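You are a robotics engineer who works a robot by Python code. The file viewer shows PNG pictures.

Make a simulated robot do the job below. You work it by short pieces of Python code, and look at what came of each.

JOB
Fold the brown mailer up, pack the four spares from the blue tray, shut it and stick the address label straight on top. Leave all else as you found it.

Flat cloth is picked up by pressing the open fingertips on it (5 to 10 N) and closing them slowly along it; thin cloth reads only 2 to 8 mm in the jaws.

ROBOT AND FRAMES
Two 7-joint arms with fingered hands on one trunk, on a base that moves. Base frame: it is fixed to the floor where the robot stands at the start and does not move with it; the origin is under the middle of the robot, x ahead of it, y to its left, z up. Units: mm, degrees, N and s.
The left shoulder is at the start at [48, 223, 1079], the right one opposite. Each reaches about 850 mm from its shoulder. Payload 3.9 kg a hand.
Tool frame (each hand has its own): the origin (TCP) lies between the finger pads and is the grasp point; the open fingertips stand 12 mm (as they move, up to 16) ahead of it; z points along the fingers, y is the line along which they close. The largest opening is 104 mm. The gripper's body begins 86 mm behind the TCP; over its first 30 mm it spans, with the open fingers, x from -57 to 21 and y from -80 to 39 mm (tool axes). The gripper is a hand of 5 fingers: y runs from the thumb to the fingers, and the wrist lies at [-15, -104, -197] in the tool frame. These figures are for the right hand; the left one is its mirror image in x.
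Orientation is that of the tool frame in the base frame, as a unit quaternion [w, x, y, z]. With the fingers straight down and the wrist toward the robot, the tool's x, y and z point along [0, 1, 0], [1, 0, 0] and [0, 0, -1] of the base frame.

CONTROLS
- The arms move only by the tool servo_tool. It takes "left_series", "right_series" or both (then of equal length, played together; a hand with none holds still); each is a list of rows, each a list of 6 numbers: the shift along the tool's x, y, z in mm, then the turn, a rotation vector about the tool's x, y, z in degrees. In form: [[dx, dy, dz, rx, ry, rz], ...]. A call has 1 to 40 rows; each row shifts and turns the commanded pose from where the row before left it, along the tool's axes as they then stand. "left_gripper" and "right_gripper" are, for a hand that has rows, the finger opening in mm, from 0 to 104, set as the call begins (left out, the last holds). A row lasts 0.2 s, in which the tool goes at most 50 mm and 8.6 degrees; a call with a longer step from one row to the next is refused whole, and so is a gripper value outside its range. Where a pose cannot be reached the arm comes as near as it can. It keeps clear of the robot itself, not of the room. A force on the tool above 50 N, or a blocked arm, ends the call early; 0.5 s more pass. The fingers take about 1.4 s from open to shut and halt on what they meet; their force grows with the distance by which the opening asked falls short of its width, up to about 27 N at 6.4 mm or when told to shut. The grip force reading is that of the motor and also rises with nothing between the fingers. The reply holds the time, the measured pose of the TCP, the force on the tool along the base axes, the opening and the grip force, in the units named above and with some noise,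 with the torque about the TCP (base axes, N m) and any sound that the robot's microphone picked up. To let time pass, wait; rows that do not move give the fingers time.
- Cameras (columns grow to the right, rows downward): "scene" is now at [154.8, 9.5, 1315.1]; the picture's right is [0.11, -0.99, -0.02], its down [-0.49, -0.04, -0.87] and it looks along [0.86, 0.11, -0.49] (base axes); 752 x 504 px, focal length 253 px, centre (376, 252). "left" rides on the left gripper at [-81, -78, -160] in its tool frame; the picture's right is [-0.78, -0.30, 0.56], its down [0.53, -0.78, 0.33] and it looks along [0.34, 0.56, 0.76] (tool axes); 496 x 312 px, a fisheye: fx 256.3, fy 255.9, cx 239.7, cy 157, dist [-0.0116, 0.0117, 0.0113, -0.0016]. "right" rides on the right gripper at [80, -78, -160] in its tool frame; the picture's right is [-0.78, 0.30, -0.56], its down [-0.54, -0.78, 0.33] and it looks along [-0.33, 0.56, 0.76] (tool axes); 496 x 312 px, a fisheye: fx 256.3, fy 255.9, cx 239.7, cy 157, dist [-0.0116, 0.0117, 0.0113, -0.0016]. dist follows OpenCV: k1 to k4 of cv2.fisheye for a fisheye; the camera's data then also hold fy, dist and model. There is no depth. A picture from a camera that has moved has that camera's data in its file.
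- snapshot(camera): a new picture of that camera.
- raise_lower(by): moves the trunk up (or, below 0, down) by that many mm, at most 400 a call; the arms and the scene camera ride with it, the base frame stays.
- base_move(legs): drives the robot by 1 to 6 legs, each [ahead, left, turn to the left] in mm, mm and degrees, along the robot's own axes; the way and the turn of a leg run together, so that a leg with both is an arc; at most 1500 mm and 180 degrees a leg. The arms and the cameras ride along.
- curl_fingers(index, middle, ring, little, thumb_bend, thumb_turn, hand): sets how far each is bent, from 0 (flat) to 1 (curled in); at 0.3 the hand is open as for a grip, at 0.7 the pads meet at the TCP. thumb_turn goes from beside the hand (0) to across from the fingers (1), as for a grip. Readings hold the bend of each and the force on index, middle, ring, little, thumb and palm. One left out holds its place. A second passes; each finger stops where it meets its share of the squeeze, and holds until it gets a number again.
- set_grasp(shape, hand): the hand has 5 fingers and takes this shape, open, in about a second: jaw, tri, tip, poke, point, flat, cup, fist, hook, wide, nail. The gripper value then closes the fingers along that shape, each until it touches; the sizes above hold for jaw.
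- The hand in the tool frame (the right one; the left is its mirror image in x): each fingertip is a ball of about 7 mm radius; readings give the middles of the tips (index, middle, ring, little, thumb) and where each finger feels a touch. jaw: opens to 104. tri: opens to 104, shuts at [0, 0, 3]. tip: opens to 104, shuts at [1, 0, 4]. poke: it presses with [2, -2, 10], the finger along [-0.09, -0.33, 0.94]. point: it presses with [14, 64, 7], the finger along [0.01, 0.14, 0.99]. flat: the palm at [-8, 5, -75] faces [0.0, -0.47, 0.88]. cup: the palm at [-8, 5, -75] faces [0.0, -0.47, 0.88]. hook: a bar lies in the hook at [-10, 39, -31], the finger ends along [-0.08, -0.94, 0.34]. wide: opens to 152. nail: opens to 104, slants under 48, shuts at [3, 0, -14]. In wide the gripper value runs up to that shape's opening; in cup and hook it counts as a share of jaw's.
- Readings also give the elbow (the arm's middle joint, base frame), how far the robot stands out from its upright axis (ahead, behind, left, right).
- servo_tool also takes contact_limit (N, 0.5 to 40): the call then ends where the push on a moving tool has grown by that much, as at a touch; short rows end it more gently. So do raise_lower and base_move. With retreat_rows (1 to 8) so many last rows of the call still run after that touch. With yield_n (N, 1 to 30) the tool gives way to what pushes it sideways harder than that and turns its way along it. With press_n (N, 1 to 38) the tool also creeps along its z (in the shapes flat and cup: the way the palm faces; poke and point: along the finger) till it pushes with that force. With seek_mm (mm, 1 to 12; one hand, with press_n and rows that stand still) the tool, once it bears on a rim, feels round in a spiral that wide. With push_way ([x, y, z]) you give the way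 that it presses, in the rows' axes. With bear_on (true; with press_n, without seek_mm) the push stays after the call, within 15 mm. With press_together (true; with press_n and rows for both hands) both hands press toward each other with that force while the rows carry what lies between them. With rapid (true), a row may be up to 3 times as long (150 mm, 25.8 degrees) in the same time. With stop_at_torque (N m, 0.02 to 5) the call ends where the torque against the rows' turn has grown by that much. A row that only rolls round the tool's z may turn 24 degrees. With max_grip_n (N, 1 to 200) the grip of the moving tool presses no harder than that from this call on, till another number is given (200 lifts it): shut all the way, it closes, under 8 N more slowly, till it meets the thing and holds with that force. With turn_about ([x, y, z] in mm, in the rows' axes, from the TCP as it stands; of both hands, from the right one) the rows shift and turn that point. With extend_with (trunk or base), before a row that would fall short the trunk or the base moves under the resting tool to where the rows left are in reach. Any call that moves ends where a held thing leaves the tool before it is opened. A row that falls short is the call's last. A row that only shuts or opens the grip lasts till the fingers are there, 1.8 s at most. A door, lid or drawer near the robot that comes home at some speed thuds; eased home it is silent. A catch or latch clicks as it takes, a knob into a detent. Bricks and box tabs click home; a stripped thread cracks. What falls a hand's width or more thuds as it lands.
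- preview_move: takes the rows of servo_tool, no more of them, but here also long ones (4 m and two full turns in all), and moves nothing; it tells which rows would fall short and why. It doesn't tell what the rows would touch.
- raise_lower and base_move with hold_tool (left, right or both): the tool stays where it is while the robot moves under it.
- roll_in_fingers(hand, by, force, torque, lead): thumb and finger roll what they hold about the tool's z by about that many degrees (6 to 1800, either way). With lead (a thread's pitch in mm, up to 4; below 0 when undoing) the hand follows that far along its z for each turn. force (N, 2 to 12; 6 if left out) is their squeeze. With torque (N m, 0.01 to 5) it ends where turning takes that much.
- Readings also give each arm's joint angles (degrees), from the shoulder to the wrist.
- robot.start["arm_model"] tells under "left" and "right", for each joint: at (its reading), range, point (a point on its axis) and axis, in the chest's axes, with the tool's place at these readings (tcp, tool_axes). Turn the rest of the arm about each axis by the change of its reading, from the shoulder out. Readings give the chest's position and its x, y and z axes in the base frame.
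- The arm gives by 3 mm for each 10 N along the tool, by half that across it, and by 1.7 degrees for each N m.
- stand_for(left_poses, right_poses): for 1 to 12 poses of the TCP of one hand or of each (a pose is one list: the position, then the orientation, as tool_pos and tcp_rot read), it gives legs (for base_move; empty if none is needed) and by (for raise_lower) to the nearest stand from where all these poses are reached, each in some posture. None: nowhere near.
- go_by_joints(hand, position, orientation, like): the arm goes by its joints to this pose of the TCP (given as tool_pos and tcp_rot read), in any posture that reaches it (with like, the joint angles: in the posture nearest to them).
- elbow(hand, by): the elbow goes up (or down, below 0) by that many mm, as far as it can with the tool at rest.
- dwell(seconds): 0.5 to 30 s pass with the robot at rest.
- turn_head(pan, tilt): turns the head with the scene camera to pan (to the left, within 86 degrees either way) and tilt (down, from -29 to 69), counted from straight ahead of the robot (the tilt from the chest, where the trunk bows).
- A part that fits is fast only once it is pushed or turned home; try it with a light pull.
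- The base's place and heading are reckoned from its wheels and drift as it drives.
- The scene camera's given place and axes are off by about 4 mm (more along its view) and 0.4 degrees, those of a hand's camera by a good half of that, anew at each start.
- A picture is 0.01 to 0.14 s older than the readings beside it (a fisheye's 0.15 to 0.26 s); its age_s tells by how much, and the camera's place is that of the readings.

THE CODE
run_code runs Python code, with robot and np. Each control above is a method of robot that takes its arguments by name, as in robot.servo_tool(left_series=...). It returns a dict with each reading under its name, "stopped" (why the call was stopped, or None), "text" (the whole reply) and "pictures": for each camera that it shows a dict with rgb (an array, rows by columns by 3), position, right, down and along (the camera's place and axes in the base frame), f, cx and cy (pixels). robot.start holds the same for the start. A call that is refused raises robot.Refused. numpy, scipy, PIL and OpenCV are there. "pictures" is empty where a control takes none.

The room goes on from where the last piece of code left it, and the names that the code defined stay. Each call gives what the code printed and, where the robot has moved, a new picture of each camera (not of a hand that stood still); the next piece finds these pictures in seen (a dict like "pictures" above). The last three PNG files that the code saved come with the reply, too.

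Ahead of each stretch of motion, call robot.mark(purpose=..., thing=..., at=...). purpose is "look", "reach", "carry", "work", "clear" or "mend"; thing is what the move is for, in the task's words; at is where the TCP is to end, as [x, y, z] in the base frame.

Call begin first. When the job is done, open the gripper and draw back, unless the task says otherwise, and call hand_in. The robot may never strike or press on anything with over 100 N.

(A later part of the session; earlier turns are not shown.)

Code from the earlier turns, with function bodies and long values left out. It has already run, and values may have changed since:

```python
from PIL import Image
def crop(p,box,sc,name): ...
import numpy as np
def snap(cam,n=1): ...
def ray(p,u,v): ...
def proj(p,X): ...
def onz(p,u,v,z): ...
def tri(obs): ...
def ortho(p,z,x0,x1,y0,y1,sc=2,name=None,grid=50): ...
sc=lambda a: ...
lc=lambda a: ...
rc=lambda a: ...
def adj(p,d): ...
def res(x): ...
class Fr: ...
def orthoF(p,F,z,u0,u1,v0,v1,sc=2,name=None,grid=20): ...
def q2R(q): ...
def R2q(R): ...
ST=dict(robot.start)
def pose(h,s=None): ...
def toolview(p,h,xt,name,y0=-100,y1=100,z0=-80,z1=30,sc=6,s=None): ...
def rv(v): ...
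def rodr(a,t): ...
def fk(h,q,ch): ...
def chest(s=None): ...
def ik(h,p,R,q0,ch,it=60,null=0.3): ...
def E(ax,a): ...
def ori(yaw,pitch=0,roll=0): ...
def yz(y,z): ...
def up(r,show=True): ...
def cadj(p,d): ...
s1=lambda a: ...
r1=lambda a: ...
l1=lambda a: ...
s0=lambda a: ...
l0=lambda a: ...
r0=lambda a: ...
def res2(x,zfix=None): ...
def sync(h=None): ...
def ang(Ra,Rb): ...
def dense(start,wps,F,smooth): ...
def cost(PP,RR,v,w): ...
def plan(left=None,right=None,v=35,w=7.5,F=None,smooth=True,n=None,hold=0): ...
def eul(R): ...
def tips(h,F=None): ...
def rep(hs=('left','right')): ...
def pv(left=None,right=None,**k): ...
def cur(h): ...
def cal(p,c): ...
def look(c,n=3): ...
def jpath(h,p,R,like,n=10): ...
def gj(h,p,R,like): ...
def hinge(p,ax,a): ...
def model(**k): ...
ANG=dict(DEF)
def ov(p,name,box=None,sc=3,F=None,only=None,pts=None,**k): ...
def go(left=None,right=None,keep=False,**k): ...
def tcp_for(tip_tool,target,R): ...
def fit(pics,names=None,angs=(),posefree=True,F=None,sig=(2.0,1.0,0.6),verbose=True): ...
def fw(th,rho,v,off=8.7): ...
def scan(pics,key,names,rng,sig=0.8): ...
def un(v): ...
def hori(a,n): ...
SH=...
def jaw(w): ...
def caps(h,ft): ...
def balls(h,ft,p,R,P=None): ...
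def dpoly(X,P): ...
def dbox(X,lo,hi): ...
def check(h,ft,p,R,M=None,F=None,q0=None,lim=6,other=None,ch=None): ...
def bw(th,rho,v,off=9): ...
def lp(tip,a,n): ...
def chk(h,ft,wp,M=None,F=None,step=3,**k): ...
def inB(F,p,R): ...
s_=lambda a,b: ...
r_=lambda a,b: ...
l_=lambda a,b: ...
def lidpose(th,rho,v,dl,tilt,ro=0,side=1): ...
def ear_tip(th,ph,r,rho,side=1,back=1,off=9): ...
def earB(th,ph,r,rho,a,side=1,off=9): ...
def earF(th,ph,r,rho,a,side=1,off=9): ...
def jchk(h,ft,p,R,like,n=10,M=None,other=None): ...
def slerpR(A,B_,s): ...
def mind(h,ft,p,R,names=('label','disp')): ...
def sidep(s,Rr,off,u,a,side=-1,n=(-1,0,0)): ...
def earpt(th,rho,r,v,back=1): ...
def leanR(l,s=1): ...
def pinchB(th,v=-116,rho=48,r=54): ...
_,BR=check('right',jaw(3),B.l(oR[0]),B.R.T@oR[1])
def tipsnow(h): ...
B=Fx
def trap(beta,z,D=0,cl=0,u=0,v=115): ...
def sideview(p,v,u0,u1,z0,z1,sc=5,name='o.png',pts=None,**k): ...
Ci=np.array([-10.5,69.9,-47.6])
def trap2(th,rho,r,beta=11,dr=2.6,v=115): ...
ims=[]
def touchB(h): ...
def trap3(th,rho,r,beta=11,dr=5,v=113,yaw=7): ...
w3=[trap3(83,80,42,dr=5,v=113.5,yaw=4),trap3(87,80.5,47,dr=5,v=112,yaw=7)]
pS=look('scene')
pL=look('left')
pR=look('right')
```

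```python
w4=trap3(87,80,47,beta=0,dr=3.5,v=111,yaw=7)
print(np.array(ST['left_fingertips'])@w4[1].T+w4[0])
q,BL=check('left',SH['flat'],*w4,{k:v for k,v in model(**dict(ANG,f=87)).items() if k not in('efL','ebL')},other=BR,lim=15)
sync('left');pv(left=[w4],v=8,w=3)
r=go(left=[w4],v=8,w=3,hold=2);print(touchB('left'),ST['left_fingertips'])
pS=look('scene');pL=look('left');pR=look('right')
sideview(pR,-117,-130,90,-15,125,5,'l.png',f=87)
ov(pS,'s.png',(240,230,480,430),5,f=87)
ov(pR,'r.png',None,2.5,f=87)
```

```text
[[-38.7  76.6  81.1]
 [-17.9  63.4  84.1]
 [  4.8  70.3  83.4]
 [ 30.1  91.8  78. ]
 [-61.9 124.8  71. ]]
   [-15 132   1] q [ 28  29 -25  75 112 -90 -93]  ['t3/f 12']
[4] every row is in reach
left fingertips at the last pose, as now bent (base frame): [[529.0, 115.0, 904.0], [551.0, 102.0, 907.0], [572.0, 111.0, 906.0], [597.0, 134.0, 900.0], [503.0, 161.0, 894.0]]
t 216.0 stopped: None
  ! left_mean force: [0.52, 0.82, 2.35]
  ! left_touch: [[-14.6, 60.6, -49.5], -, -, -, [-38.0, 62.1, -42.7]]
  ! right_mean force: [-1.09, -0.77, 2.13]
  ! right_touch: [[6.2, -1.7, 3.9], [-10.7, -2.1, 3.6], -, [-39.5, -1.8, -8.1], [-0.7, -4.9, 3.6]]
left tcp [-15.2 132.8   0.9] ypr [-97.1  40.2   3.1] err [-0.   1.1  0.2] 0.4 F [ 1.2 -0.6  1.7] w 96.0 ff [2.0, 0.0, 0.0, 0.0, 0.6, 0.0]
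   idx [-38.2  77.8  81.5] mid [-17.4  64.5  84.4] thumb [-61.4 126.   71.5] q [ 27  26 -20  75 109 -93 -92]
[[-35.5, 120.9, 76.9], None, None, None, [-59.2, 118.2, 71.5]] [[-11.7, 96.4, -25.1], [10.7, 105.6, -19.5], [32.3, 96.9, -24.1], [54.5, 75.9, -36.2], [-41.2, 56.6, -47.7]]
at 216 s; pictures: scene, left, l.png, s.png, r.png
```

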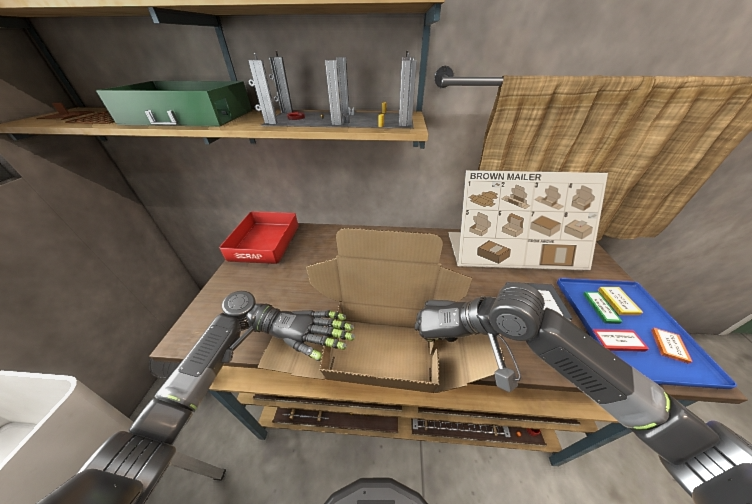

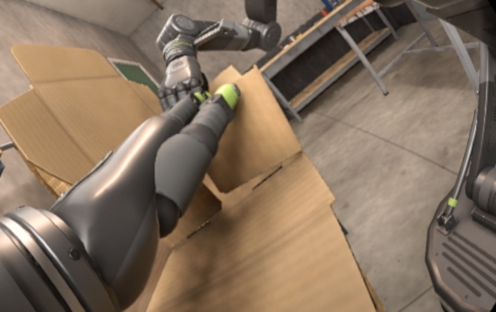

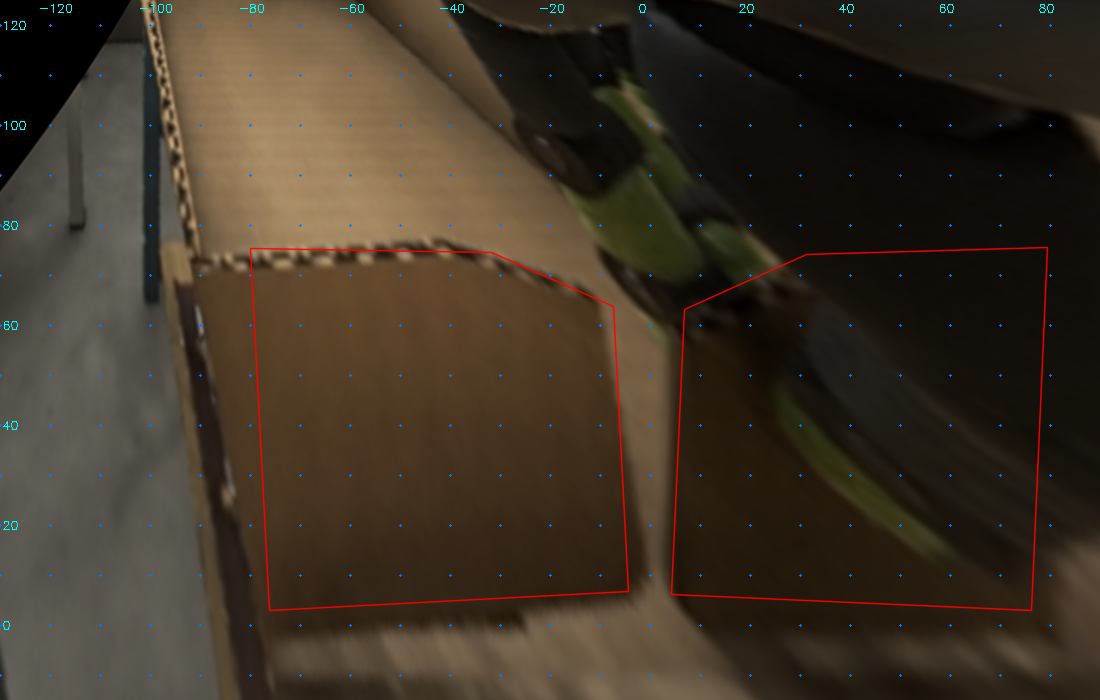

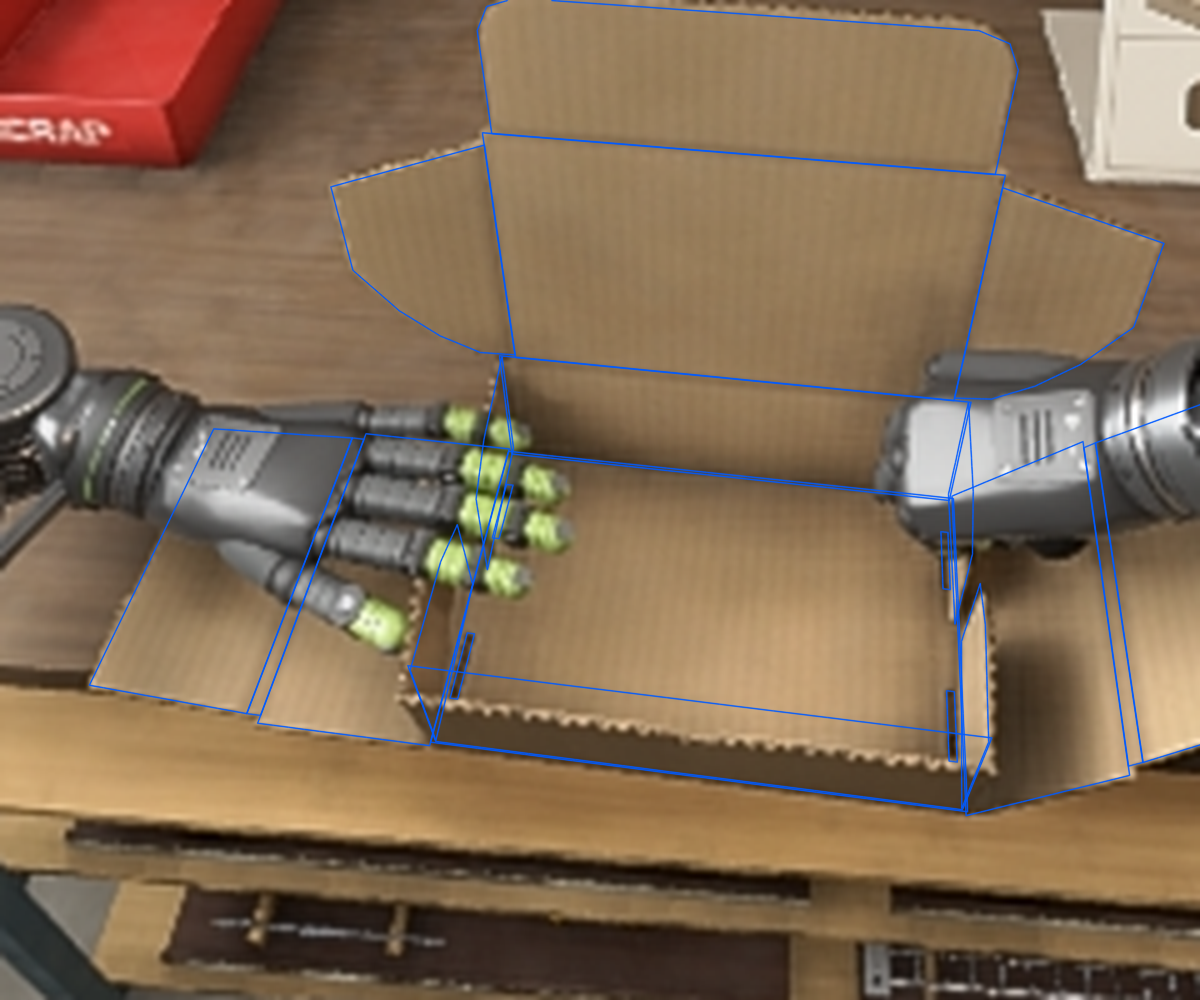

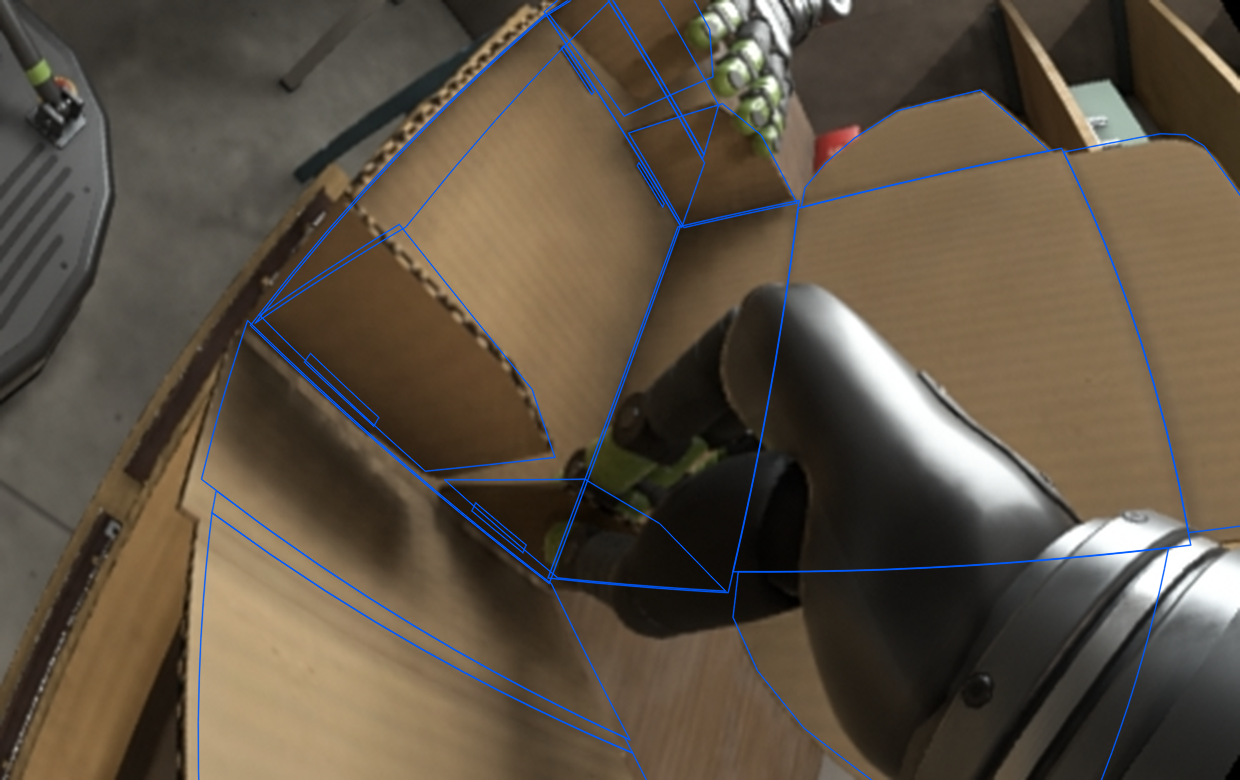

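```python
def nudgeL(d,roll=0,pitch=0,about=Ci):
    sync('left');p,R=cur('left');c=p+R@about
    Q=rodr(np.array([0,-1.,0]),np.radians(roll))@rodr(np.array([1.,0,0]),np.radians(pitch))
    return (c+np.array(d)-Q@R@about,Q@R)
w=[nudgeL([5,0,-4.5],2.4),nudgeL([11,0,-7.8],4.5)]
r=go(left=w,v=3.5,w=1.5,hold=2);print(touchB('left'),ST['left_fingertips'])
pS=look('scene');pL=look('left');pR=look('right')
sideview(pR,-117,-130,90,-15,125,5,'l.png',f=87)
ov(pS,'s.png',(240,230,480,430),5,f=87)
ov(pR,'r.png',None,2.5,f=87)
```

```text
t 218.3 stopped: None
  ! left_mean force: [0.77, 0.7, 2.49]
  ! left_touch: [[-15.2, 62.0, -49.4], -, -, [53.4, 57.5, -46.3], -]
  ! right_mean force: [-0.07, -0.78, 2.38]
  ! right_touch: [[6.4, -2.2, 3.7], [-11.2, -2.4, 3.6], -, [-40.0, -1.9, -8.9], [0.9, -5.4, 2.8]]
left tcp [  1.1 131.8  -6.2] ypr [-97.   39.8   7.6] err [-1.  -1.  -0.9] 0.2 F [0.3 0.1 0.9] w 96.0 ff [1.3, 0.0, 0.0, 0.3, 0.0, 0.0]
   idx [-28.8  77.4  71.2] mid [-7.6 63.6 77. ] thumb [-50.8 125.6  59.8] q [ 29  25 -20  72 108 -93 -98]
[[-26.0, 118.9, 68.8], None, None, [42.4, 112.0, 72.6], None] [[-12.6, 95.3, -24.4], [10.7, 105.6, -19.5], [32.3, 96.9, -24.1], [54.9, 74.8, -35.7], [-41.6, 55.7, -47.4]]
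at 218 s; pictures: scene, left, l.png, s.png, r.png
```

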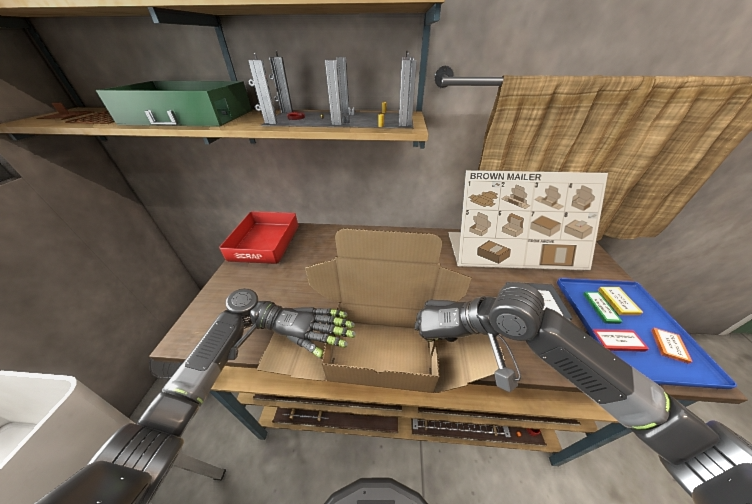

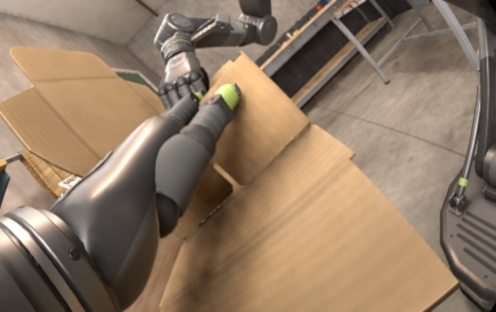

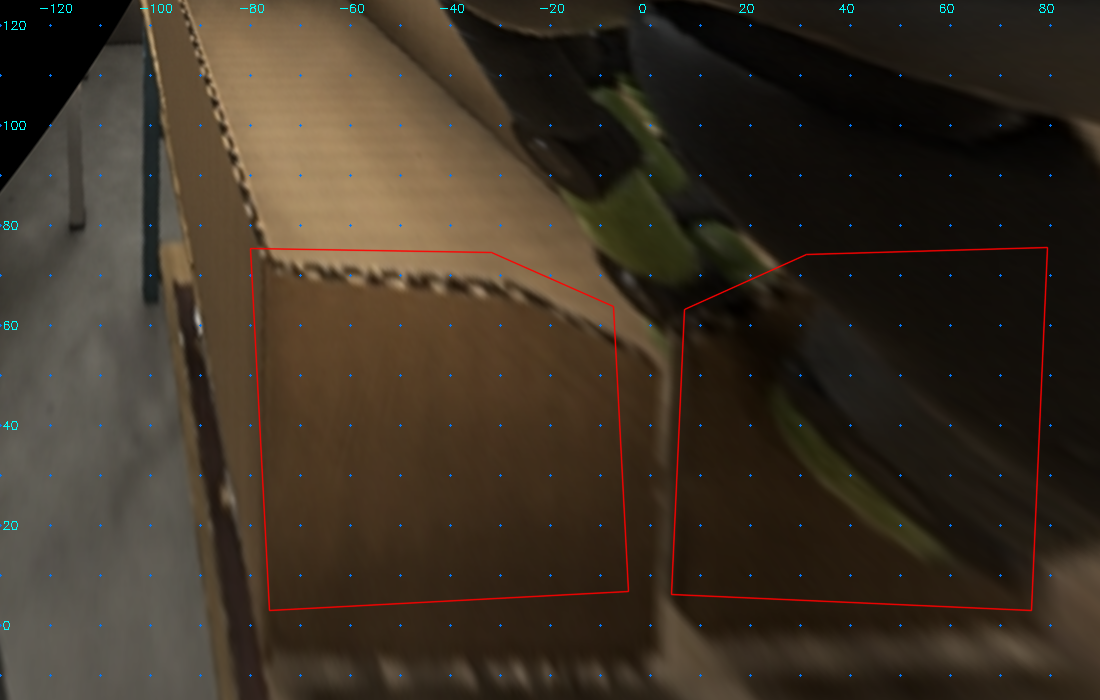

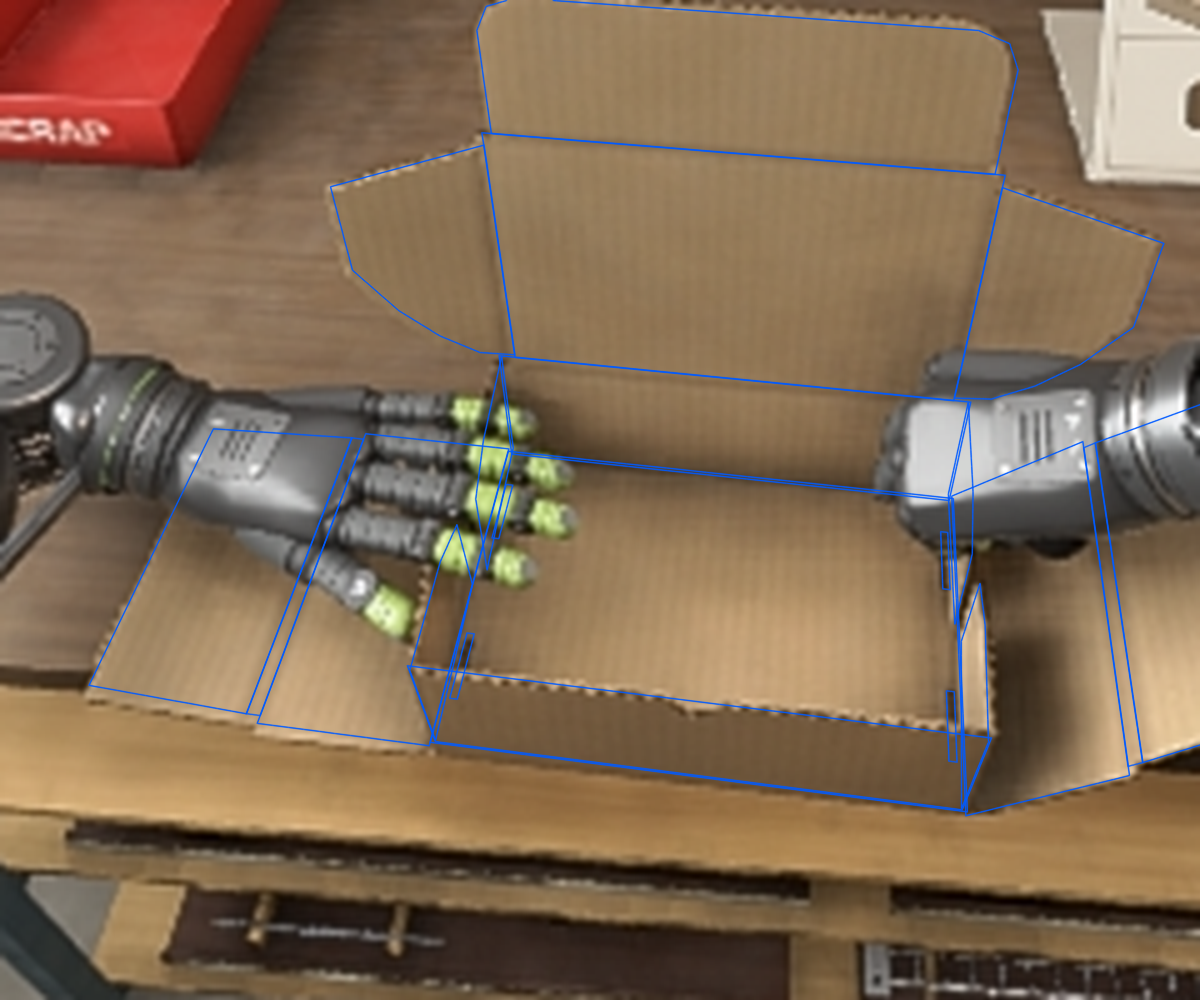

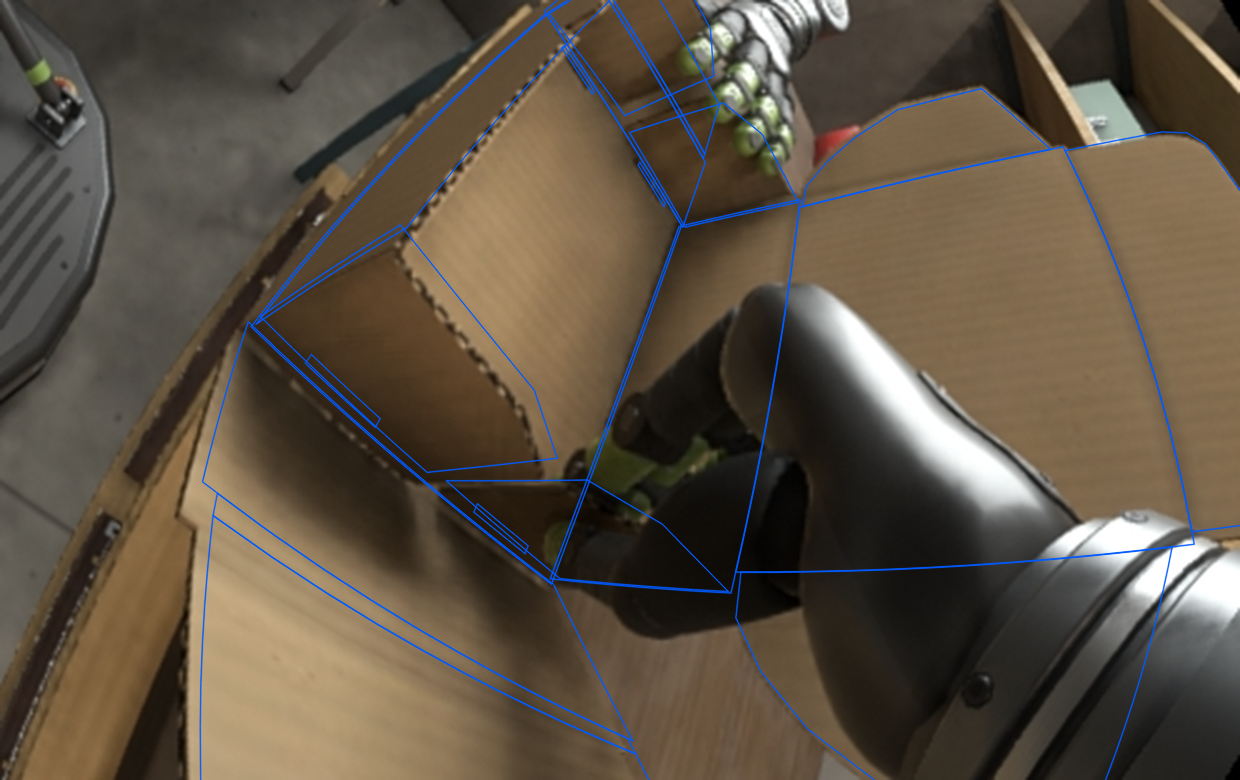

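```python
ANG.update(f=88,b=88,efL=85,ebL=93,efR=87,ebR=90,sR=46)
oL=pose('left');_,BL=check('left',SH['flat'],B.l(oL[0]),B.R.T@oL[1])
def rollp(v,z,pit,w,u=-15,side=-1,lean=6):
    # fingertip centre at (u,v,z) for the right side (mirrored if side=1)
    R=rodr(np.array([0,-1.,0]),np.radians(lean))@ori(-90*side,pit,0)
    return np.array([u,-v*side,z])-R@np.array([0,7+w/2,4.]),R
print(rollp(-100,100,25,70)[1])
sync('right');p0,R0=cur('right')
out=[(p0-R0[:,2]*42,R0),(np.array([0,-135,138.]),leanR(14)),rollp(-175,152,4,70),rollp(-238,143,14,70),rollp(-256,112,24,70),rollp(-246,98,25,70)]
chk('right',jaw(70),out,step=1,other=BL)
P1=[(-209,120,25,60,0),(-169,137,25,75,0),(-126,145,25,88,4),(-111,146.5,25,90,12)]
P2=[(-93,138.5,24,90,30),(-77,124,22,90,50),(-66.5,107,19,90,70),(-60.7,87.7,15,90,90)]
q=[50,40,-50,100,90,-80,-60]
for v_,z_,pi_,S_,ps in P1+P2:
    a=dict(ANG);a.update(sR=S_,s1R=ps*.6,s2R=ps*.4);q,_=check('right',jaw(70),*rollp(v_,z_,pi_,70),model(**a),q0=q,other=BL)
r=pv(right=out+[rollp(v_,z_,pi_,70) for v_,z_,pi_,_,_ in P1+P2])
```

```text
[  1 132  -6] q [ 30  27 -25  71 111 -90 -99]  []
[[-1.  -0.   0.1]
 [ 0.   0.9  0.4]
 [-0.1  0.4 -0.9]]
   [  15 -113   83] q [ 36  48 -40 127  63 -68 -34]  []
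   [   6 -119  116] q [ 43  51 -41 128  71 -71 -29]  []
   [  -2 -141  141] q [ 48  56 -41 127  82 -72 -29]  []
   [ -10 -174  149] q [ 47  64 -39 126  93 -70 -35]  []
   [ -15 -208  153] q [ 43  71 -36 123 103 -68 -42]  []
   [ -15 -243  150] q [ 35  78 -31 119 114 -64 -56]  []
   [ -14 -276  139] q [ 22  85 -26 114 128 -59 -73]  []
   [ -14 -293  114] q [ 11  87 -23 108 142 -58 -92]  []
   [ -14 -286   84] q [  0  76 -11 104 137 -62 -92]  ['m2/s2R 6']
   [ -14 -249  106] q [  5  73 -11 110 130 -61 -81]  ['m2/s2R 0']
   [ -14 -209  123] q [ 12  65 -11 114 119 -63 -69]  ['m3/s2R -0']
   [ -14 -166  131] q [ 19  59 -16 118 111 -62 -59]  ['m3/s2R -1']
   [ -14 -151  132] q [ 20  56 -17 119 107 -63 -56]  ['m3/s2R 0']
   [ -14 -133  125] q [ 23  54 -20 119 103 -63 -52]  ['i3/s2R 1']
   [ -14 -117  112] q [ 25  52 -25 120  98 -62 -49]  ['i3/s2R -0']
   [ -14 -108   97] q [ 27  50 -29 120  92 -62 -46]  ['i3/s2R -1']
   [ -14 -102   81] q [ 30  50 -34 120  87 -62 -42]  ['i3/s2R -2']
[16] every row is in reach
right fingertips at the last pose, as now bent (base frame): [[559.0, -60.0, 899.0], [576.0, -58.0, 901.0], [592.0, -57.0, 907.0], [606.0, -63.0, 920.0], [567.0, -73.0, 897.0]]
at 218 s; pictures: scene
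```

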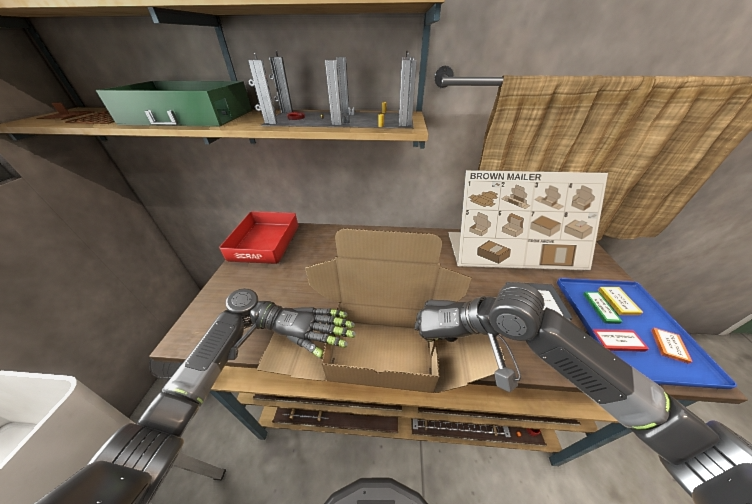

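```python
robot.mark(purpose="reach",thing="right side wall and roll flap",at=[float(a) for a in B.w(out[-1][0])])
r=up(robot.servo_tool(right_series=[[0]*6],right_gripper=26),False);rep();print(touchB('left'),touchB('right'))
if ST['left_finger forces'][3]>0.8:
    r=go(right=out,rg=70,v=26,w=6);rep(['left']);print(touchB('left'))
pS=look('scene');pL=look('left');pR=look('right')
ov(pS,'s.png',(240,200,560,430),4)
ov(pR,'r.png',None,2.5)
```

```text
t 220.3 stopped: None
  ! left_mean force: [0.83, 0.26, 2.46]
  ! left_touch: [[-15.4, 61.3, -48.3], -, -, [51.7, 56.8, -45.4], -]
  ! right_mean force: [-0.12, 0.05, 0.46]
left tcp [  1.1 131.4  -3.7] ypr [-97.   40.    7.8] err [-0.9 -1.4  1.6] 0.5 F [0.2 0.1 4.8] w 0.0 ff [2.0, 0.0, 0.0, 2.4, 0.2, 0.1]
   idx [-27.4  77.   74.2] mid [-7.9 63.6 79.8] thumb [-50.3 125.3  61.9] q [ 29  25 -20  72 108 -93 -98]
right tcp [  27.8 -112.3   49.9] ypr [ 90.5   0.3 -21.7] err [-0.5  0.1 -1.1] 0.2 F [-0.4  0.3  0.9] w 24.0 ff [0.0, 0.0, 0.0, 0.0, 0.0, 0.1]
   idx [ 23.1 -92.1  44.6] mid [ 39.4 -91.6  50.5] thumb [  29.1 -133.4   47.5] q [ 32  45 -38 122  60 -67 -39]
[[-26.3, 118.8, 69.9], None, None, [40.6, 112.1, 74.0], None] None
t 223.4 stopped: None
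  ! left_touch: [[-15.5, 61.8, -49.5], -, -, [51.7, 58.7, -47.0], -]
right tcp [ -15.1 -289.6   86.3] ypr [89.9 25.  -6.6] err [-1.5 -3.8  2.3] 0.6 F [-0.3  0.4  0.8] w 71.5 ff [0.1, 0.1, 0.0, 0.0, 0.0, 0.1]
   idx [ -22.7 -249.7   99.5] mid [  -6.2 -249.6  102.1] thumb [ -12.9 -327.7   66.1] q [ -3  62   5 104 122 -75 -82]
t 223.4 stopped: None
  ! left_touch: [[-15.5, 61.8, -49.5], -, -, [51.7, 58.7, -47.0], -]
left tcp [  0.3 132.3  -3.7] ypr [-96.9  39.9   8.1] err [-1.8 -0.5  1.6] 0.7 F [-0.8  0.1  4.4] w 95.9 ff [0.5, 0.0, 0.0, 3.7, 0.1, 0.0]
   idx [-29.9  76.5  75.1] mid [-9.1 64.4 79.6] thumb [-51.5 126.   61.6] q [ 29  25 -20  72 108 -93 -98]
[[-27.7, 119.9, 70.9], None, None, [38.9, 112.6, 76.6], None]
at 224 s; pictures: scene, right, s.png, r.png
```

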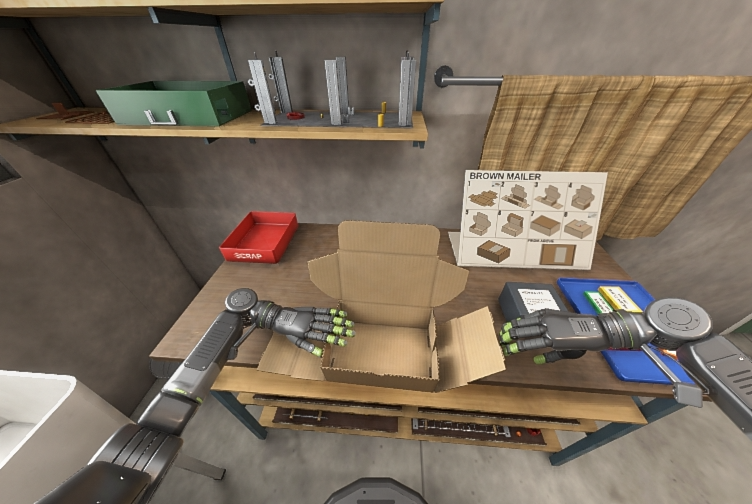

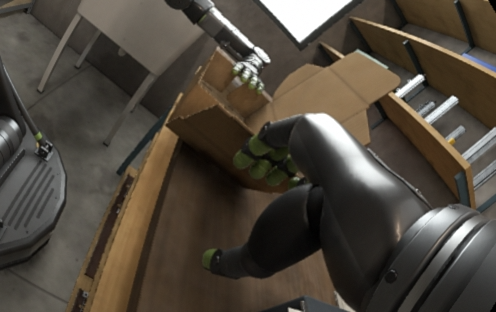

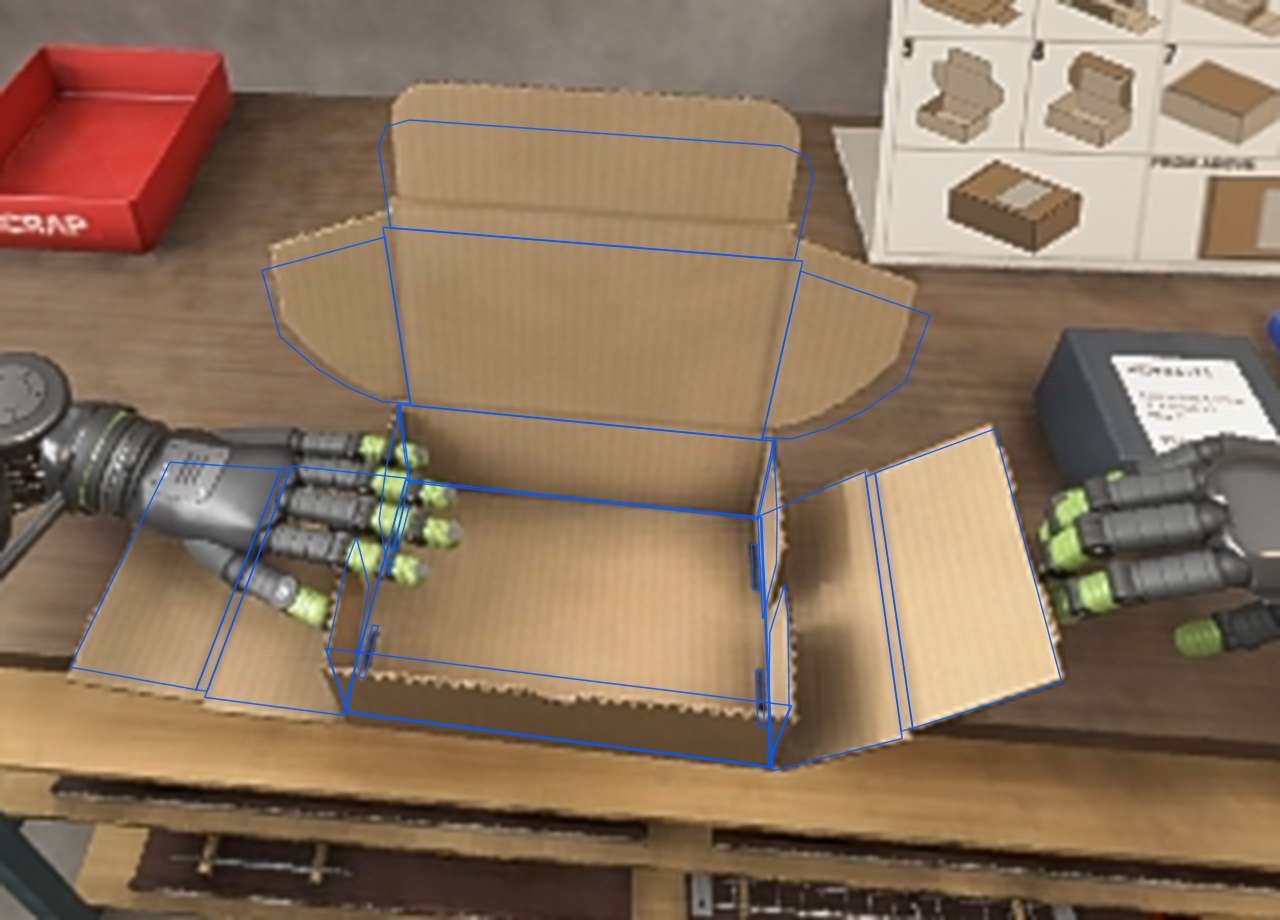

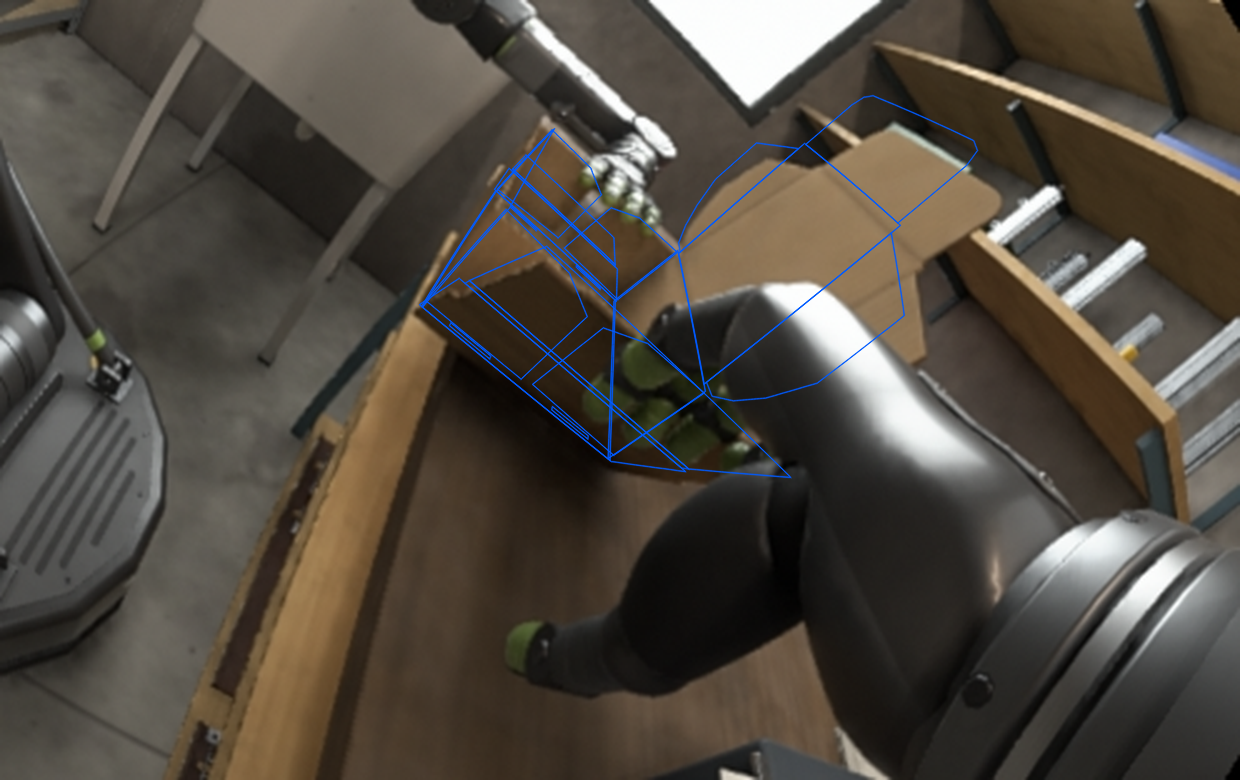

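```python
pS=look('scene',5)
Fx,a=fit([pS],names=['floor','f','b','lid','tuck','dL','dR','sL','s2L','sR','s2R'],angs=('f','b','sR'))
print(B.l(Fx.o),Fx.a-B.a)
ANG0=dict(ANG);ANG.update(b=80,f=85)
Fx,a=fit([pS],names=['floor','f','b','lid','tuck','dL','dR','sL','s2L','sR','s2R'],angs=('f','b','sR'))
print(B.l(Fx.o),Fx.a-B.a)
ov(pS,'s.png',(240,200,560,430),4,F=Fx,**a)
print(ST['left_fingertips'])
```

```text
fit: T [ 44.7 -14.    0. ] angle -1.79 {'f': np.float64(84.0), 'b': np.float64(79.8), 'sR': np.float64(46.2)}
[-3.6  0.1  0. ] 1.1695350967733358
fit: T [ 44.7 -14.2   0. ] angle -1.75 {'f': np.float64(84.0), 'b': np.float64(79.8), 'sR': np.float64(46.2)}
[-3.6 -0.   0. ] 1.2068349208964495
[[-11.8, 97.4, -24.5], [10.7, 105.6, -19.5], [32.3, 96.9, -24.1], [55.2, 75.4, -36.3], [-40.9, 55.7, -47.1]]
at 224 s; pictures: s.png
```

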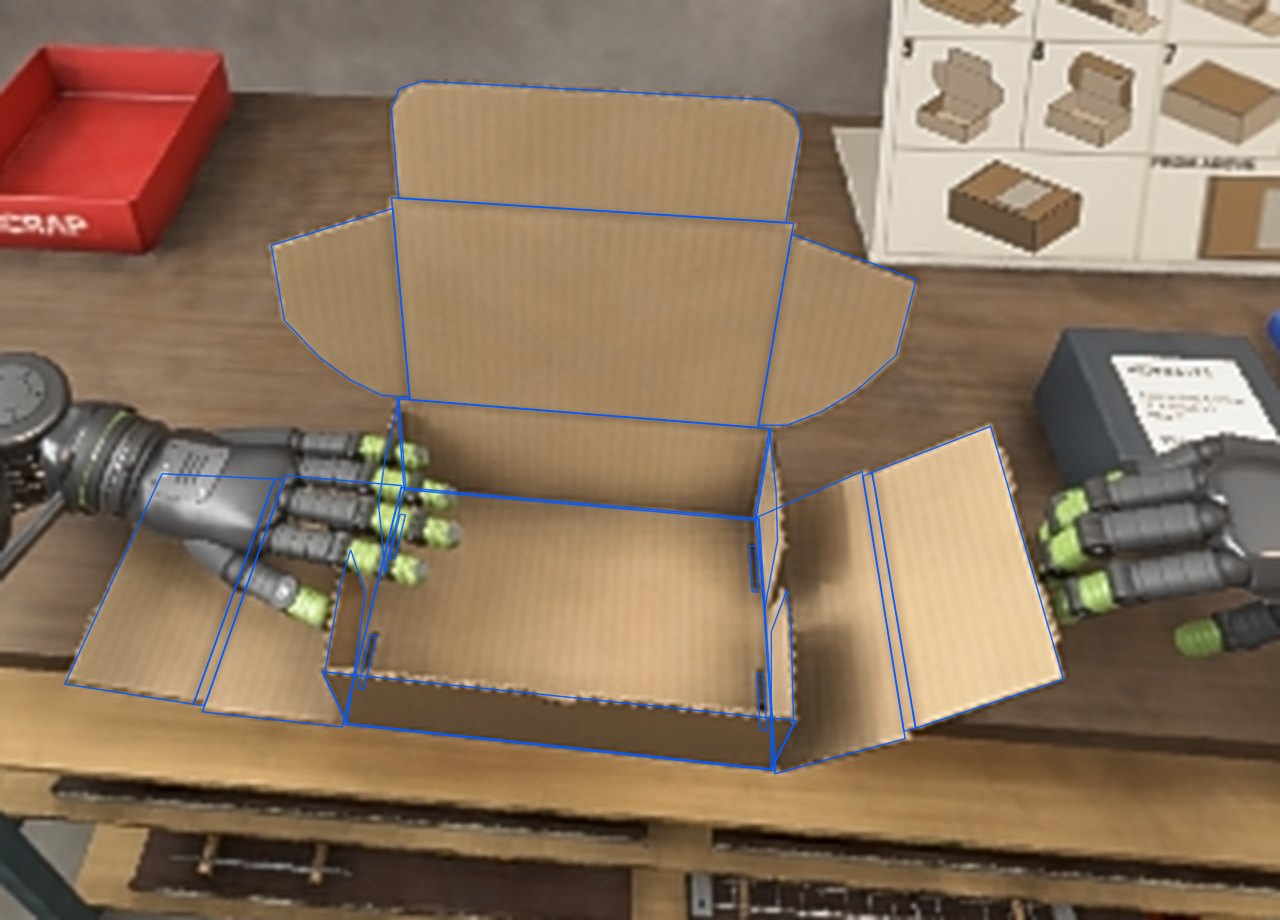

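```python
B=Fx;ANG.update(f=84,b=80)
def nudge2(di,dl):
    sync('left');p,R=cur('left');roll=np.degrees((dl[1]-di[1])/64.)
    return nudgeL([di[0],0,di[1]],roll)
w=[nudge2((-5,2),(-5,-4.2)),nudge2((-11,3.5),(-11,-7.8)),nudge2((-9,0.8),(-9,-8)),nudge2((-6.5,-1.2),(-6.5,-8.2))]
robot.mark(purpose="work",thing="hold the front and back walls upright by their left ears",at=[float(a) for a in B.w(w[-1][0])])
r=go(left=w,v=3.5,w=2,hold=2,smooth=False);print(touchB('left'),ST['left_fingertips'])
pS=look('scene',5);ANG.update(f=87,b=87)
Fx,a=fit([pS],names=['floor','f','b','lid','tuck','dL','dR','sL','s2L','sR','s2R'],angs=('f','b','sR'))
print(B.l(Fx.o),Fx.a-B.a)
ov(pS,'s.png',(240,200,560,430),4,F=Fx,**a)
```

```text
t 226.6 stopped: None
  ! left_mean force: [1.29, 0.63, 10.08]
  ! left_touch: [[-14.2, 61.4, -47.5], -, -, [53.1, 58.1, -46.9], -]
  ! right_mean force: [0.08, -0.4, -0.04]
left tcp [ -6.9 132.1  -2.5] ypr [-98.4  40.8   1.9] err [ 1.7 -0.1  4.7] 0.4 F [ 1.8  1.  11.7] w 0.0 ff [6.9, 0.0, 0.0, 5.4, 0.0, 0.0]
   idx [-29.   78.8  80.4] mid [-8.9 64.5 81.6] thumb [-51.4 127.2  68.1] q [ 28  26 -21  72 109 -94 -92]
[[-25.7, 119.3, 73.1], None, None, [41.2, 111.5, 72.7], None] [[-11.3, 96.8, -26.5], [10.7, 105.6, -19.5], [32.3, 96.9, -24.1], [54.9, 76.4, -36.6], [-40.9, 55.7, -47.1]]
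fit: T [ 44.8 -14.2   0. ] angle -1.80 {'f': np.float64(81.6), 'b': np.float64(85.2), 'sR': np.float64(46.3)}
[0.1 0.  0. ] -0.048884123678633706
at 227 s; pictures: scene, left, s.png
```

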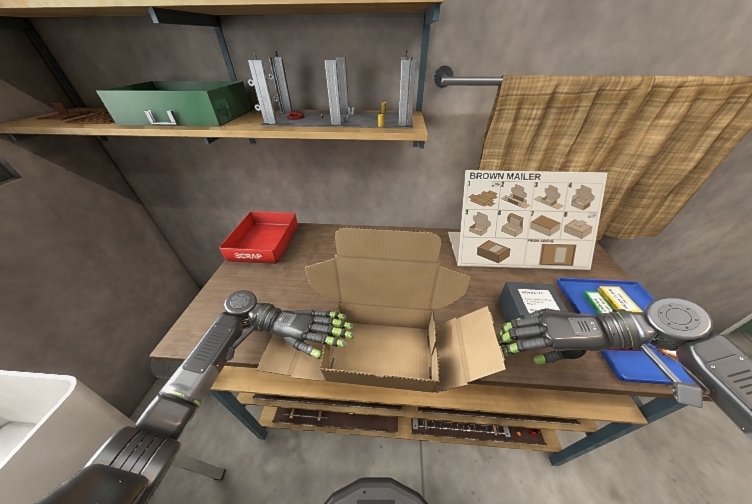

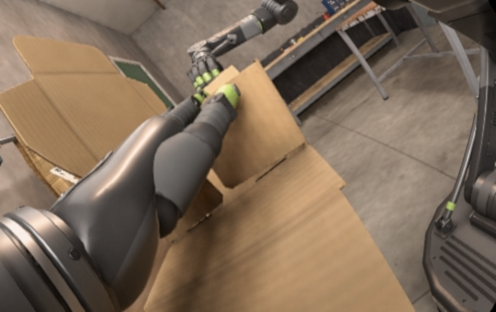

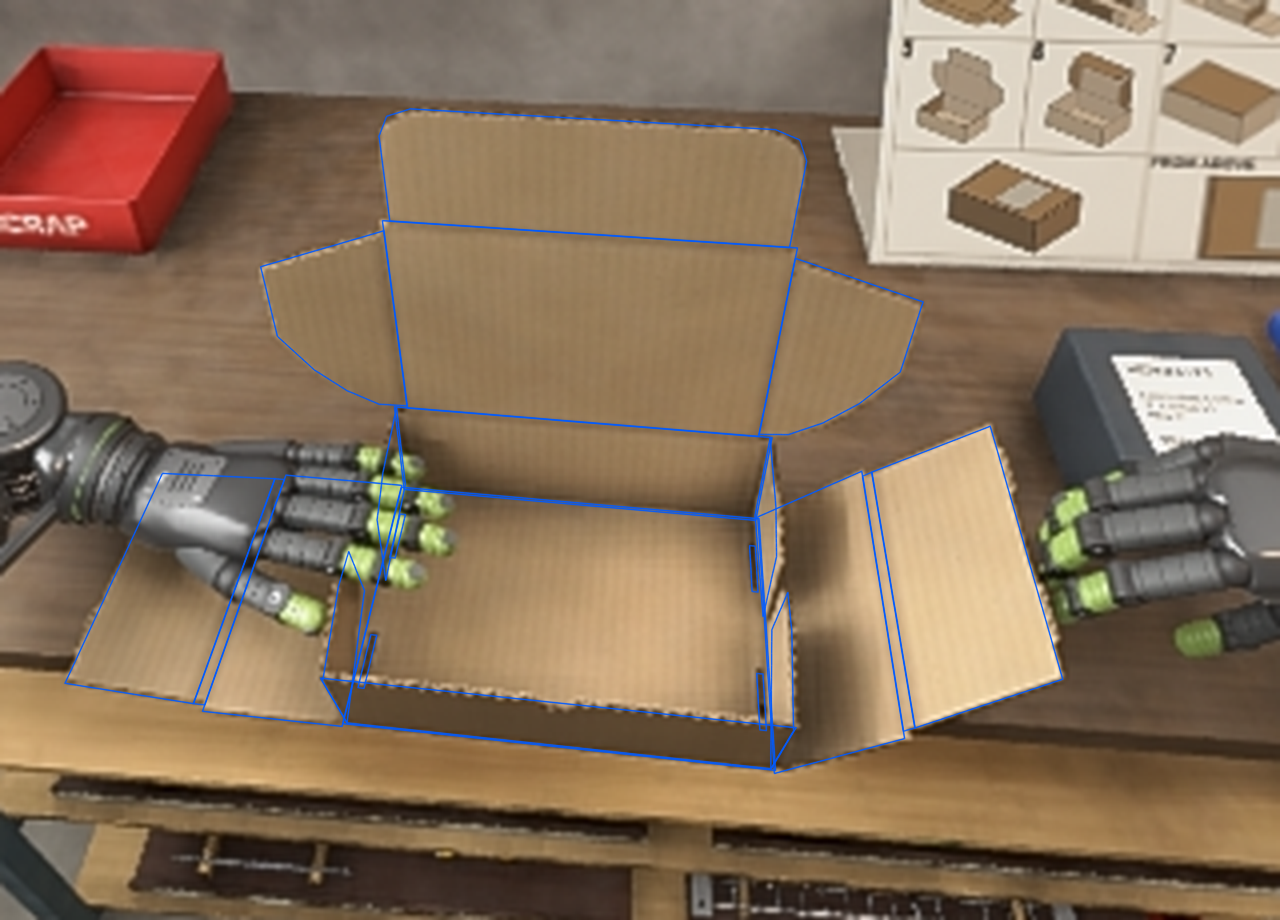

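```python
w=[nudge2((6,-2.5),(6,-0.5))]
r=go(left=w,v=2.5,w=2,hold=2);print(touchB('left'),ST['left_fingertips'])
pS=look('scene',5);ANG.update(f=85,b=85)
Fx,a=fit([pS],names=['floor','f','b','lid','tuck','dL','dR','sL','s2L','sR','s2R'],angs=('f','b','sR'))
print(B.l(Fx.o),Fx.a-B.a)
ov(pS,'s.png',(240,200,560,430),4,F=Fx,**a)
```

```text
t 228.3 stopped: None
  ! left_mean force: [-2.08, 0.06, 13.09]
  ! left_touch: [[-13.7, 60.5, -48.6], -, -, [53.7, 59.2, -47.7], -]
  ! right_mean force: [-0.08, 0.18, -0.01]
left tcp [  1.4 132.6  -4.9] ypr [-98.5  41.    4.4] err [-0.3  0.5 -0.4] 0.9 F [-0.9  0.4 11.8] w 0.0 ff [4.0, 0.0, 0.0, 9.4, 0.1, 0.0]
   idx [-23.5  78.7  75.4] mid [-4.3 65.8 79.7] thumb [-46.  128.4  63.8] q [ 29  25 -20  70 109 -94 -95]
[[-19.9, 121.9, 70.2], None, None, [46.7, 112.3, 73.9], None] [[-10.5, 96.4, -24.0], [10.7, 105.6, -19.5], [32.3, 96.9, -24.1], [54.9, 76.8, -37.1], [-40.9, 55.7, -47.1]]
fit: T [ 44.5 -14.7   0. ] angle -1.49 {'f': np.float64(85.2), 'b': np.float64(82.8), 'sR': np.float64(46.0)}
[-0.2 -0.5  0. ] 0.2615277152670723
at 228 s; pictures: scene, left, s.png
```

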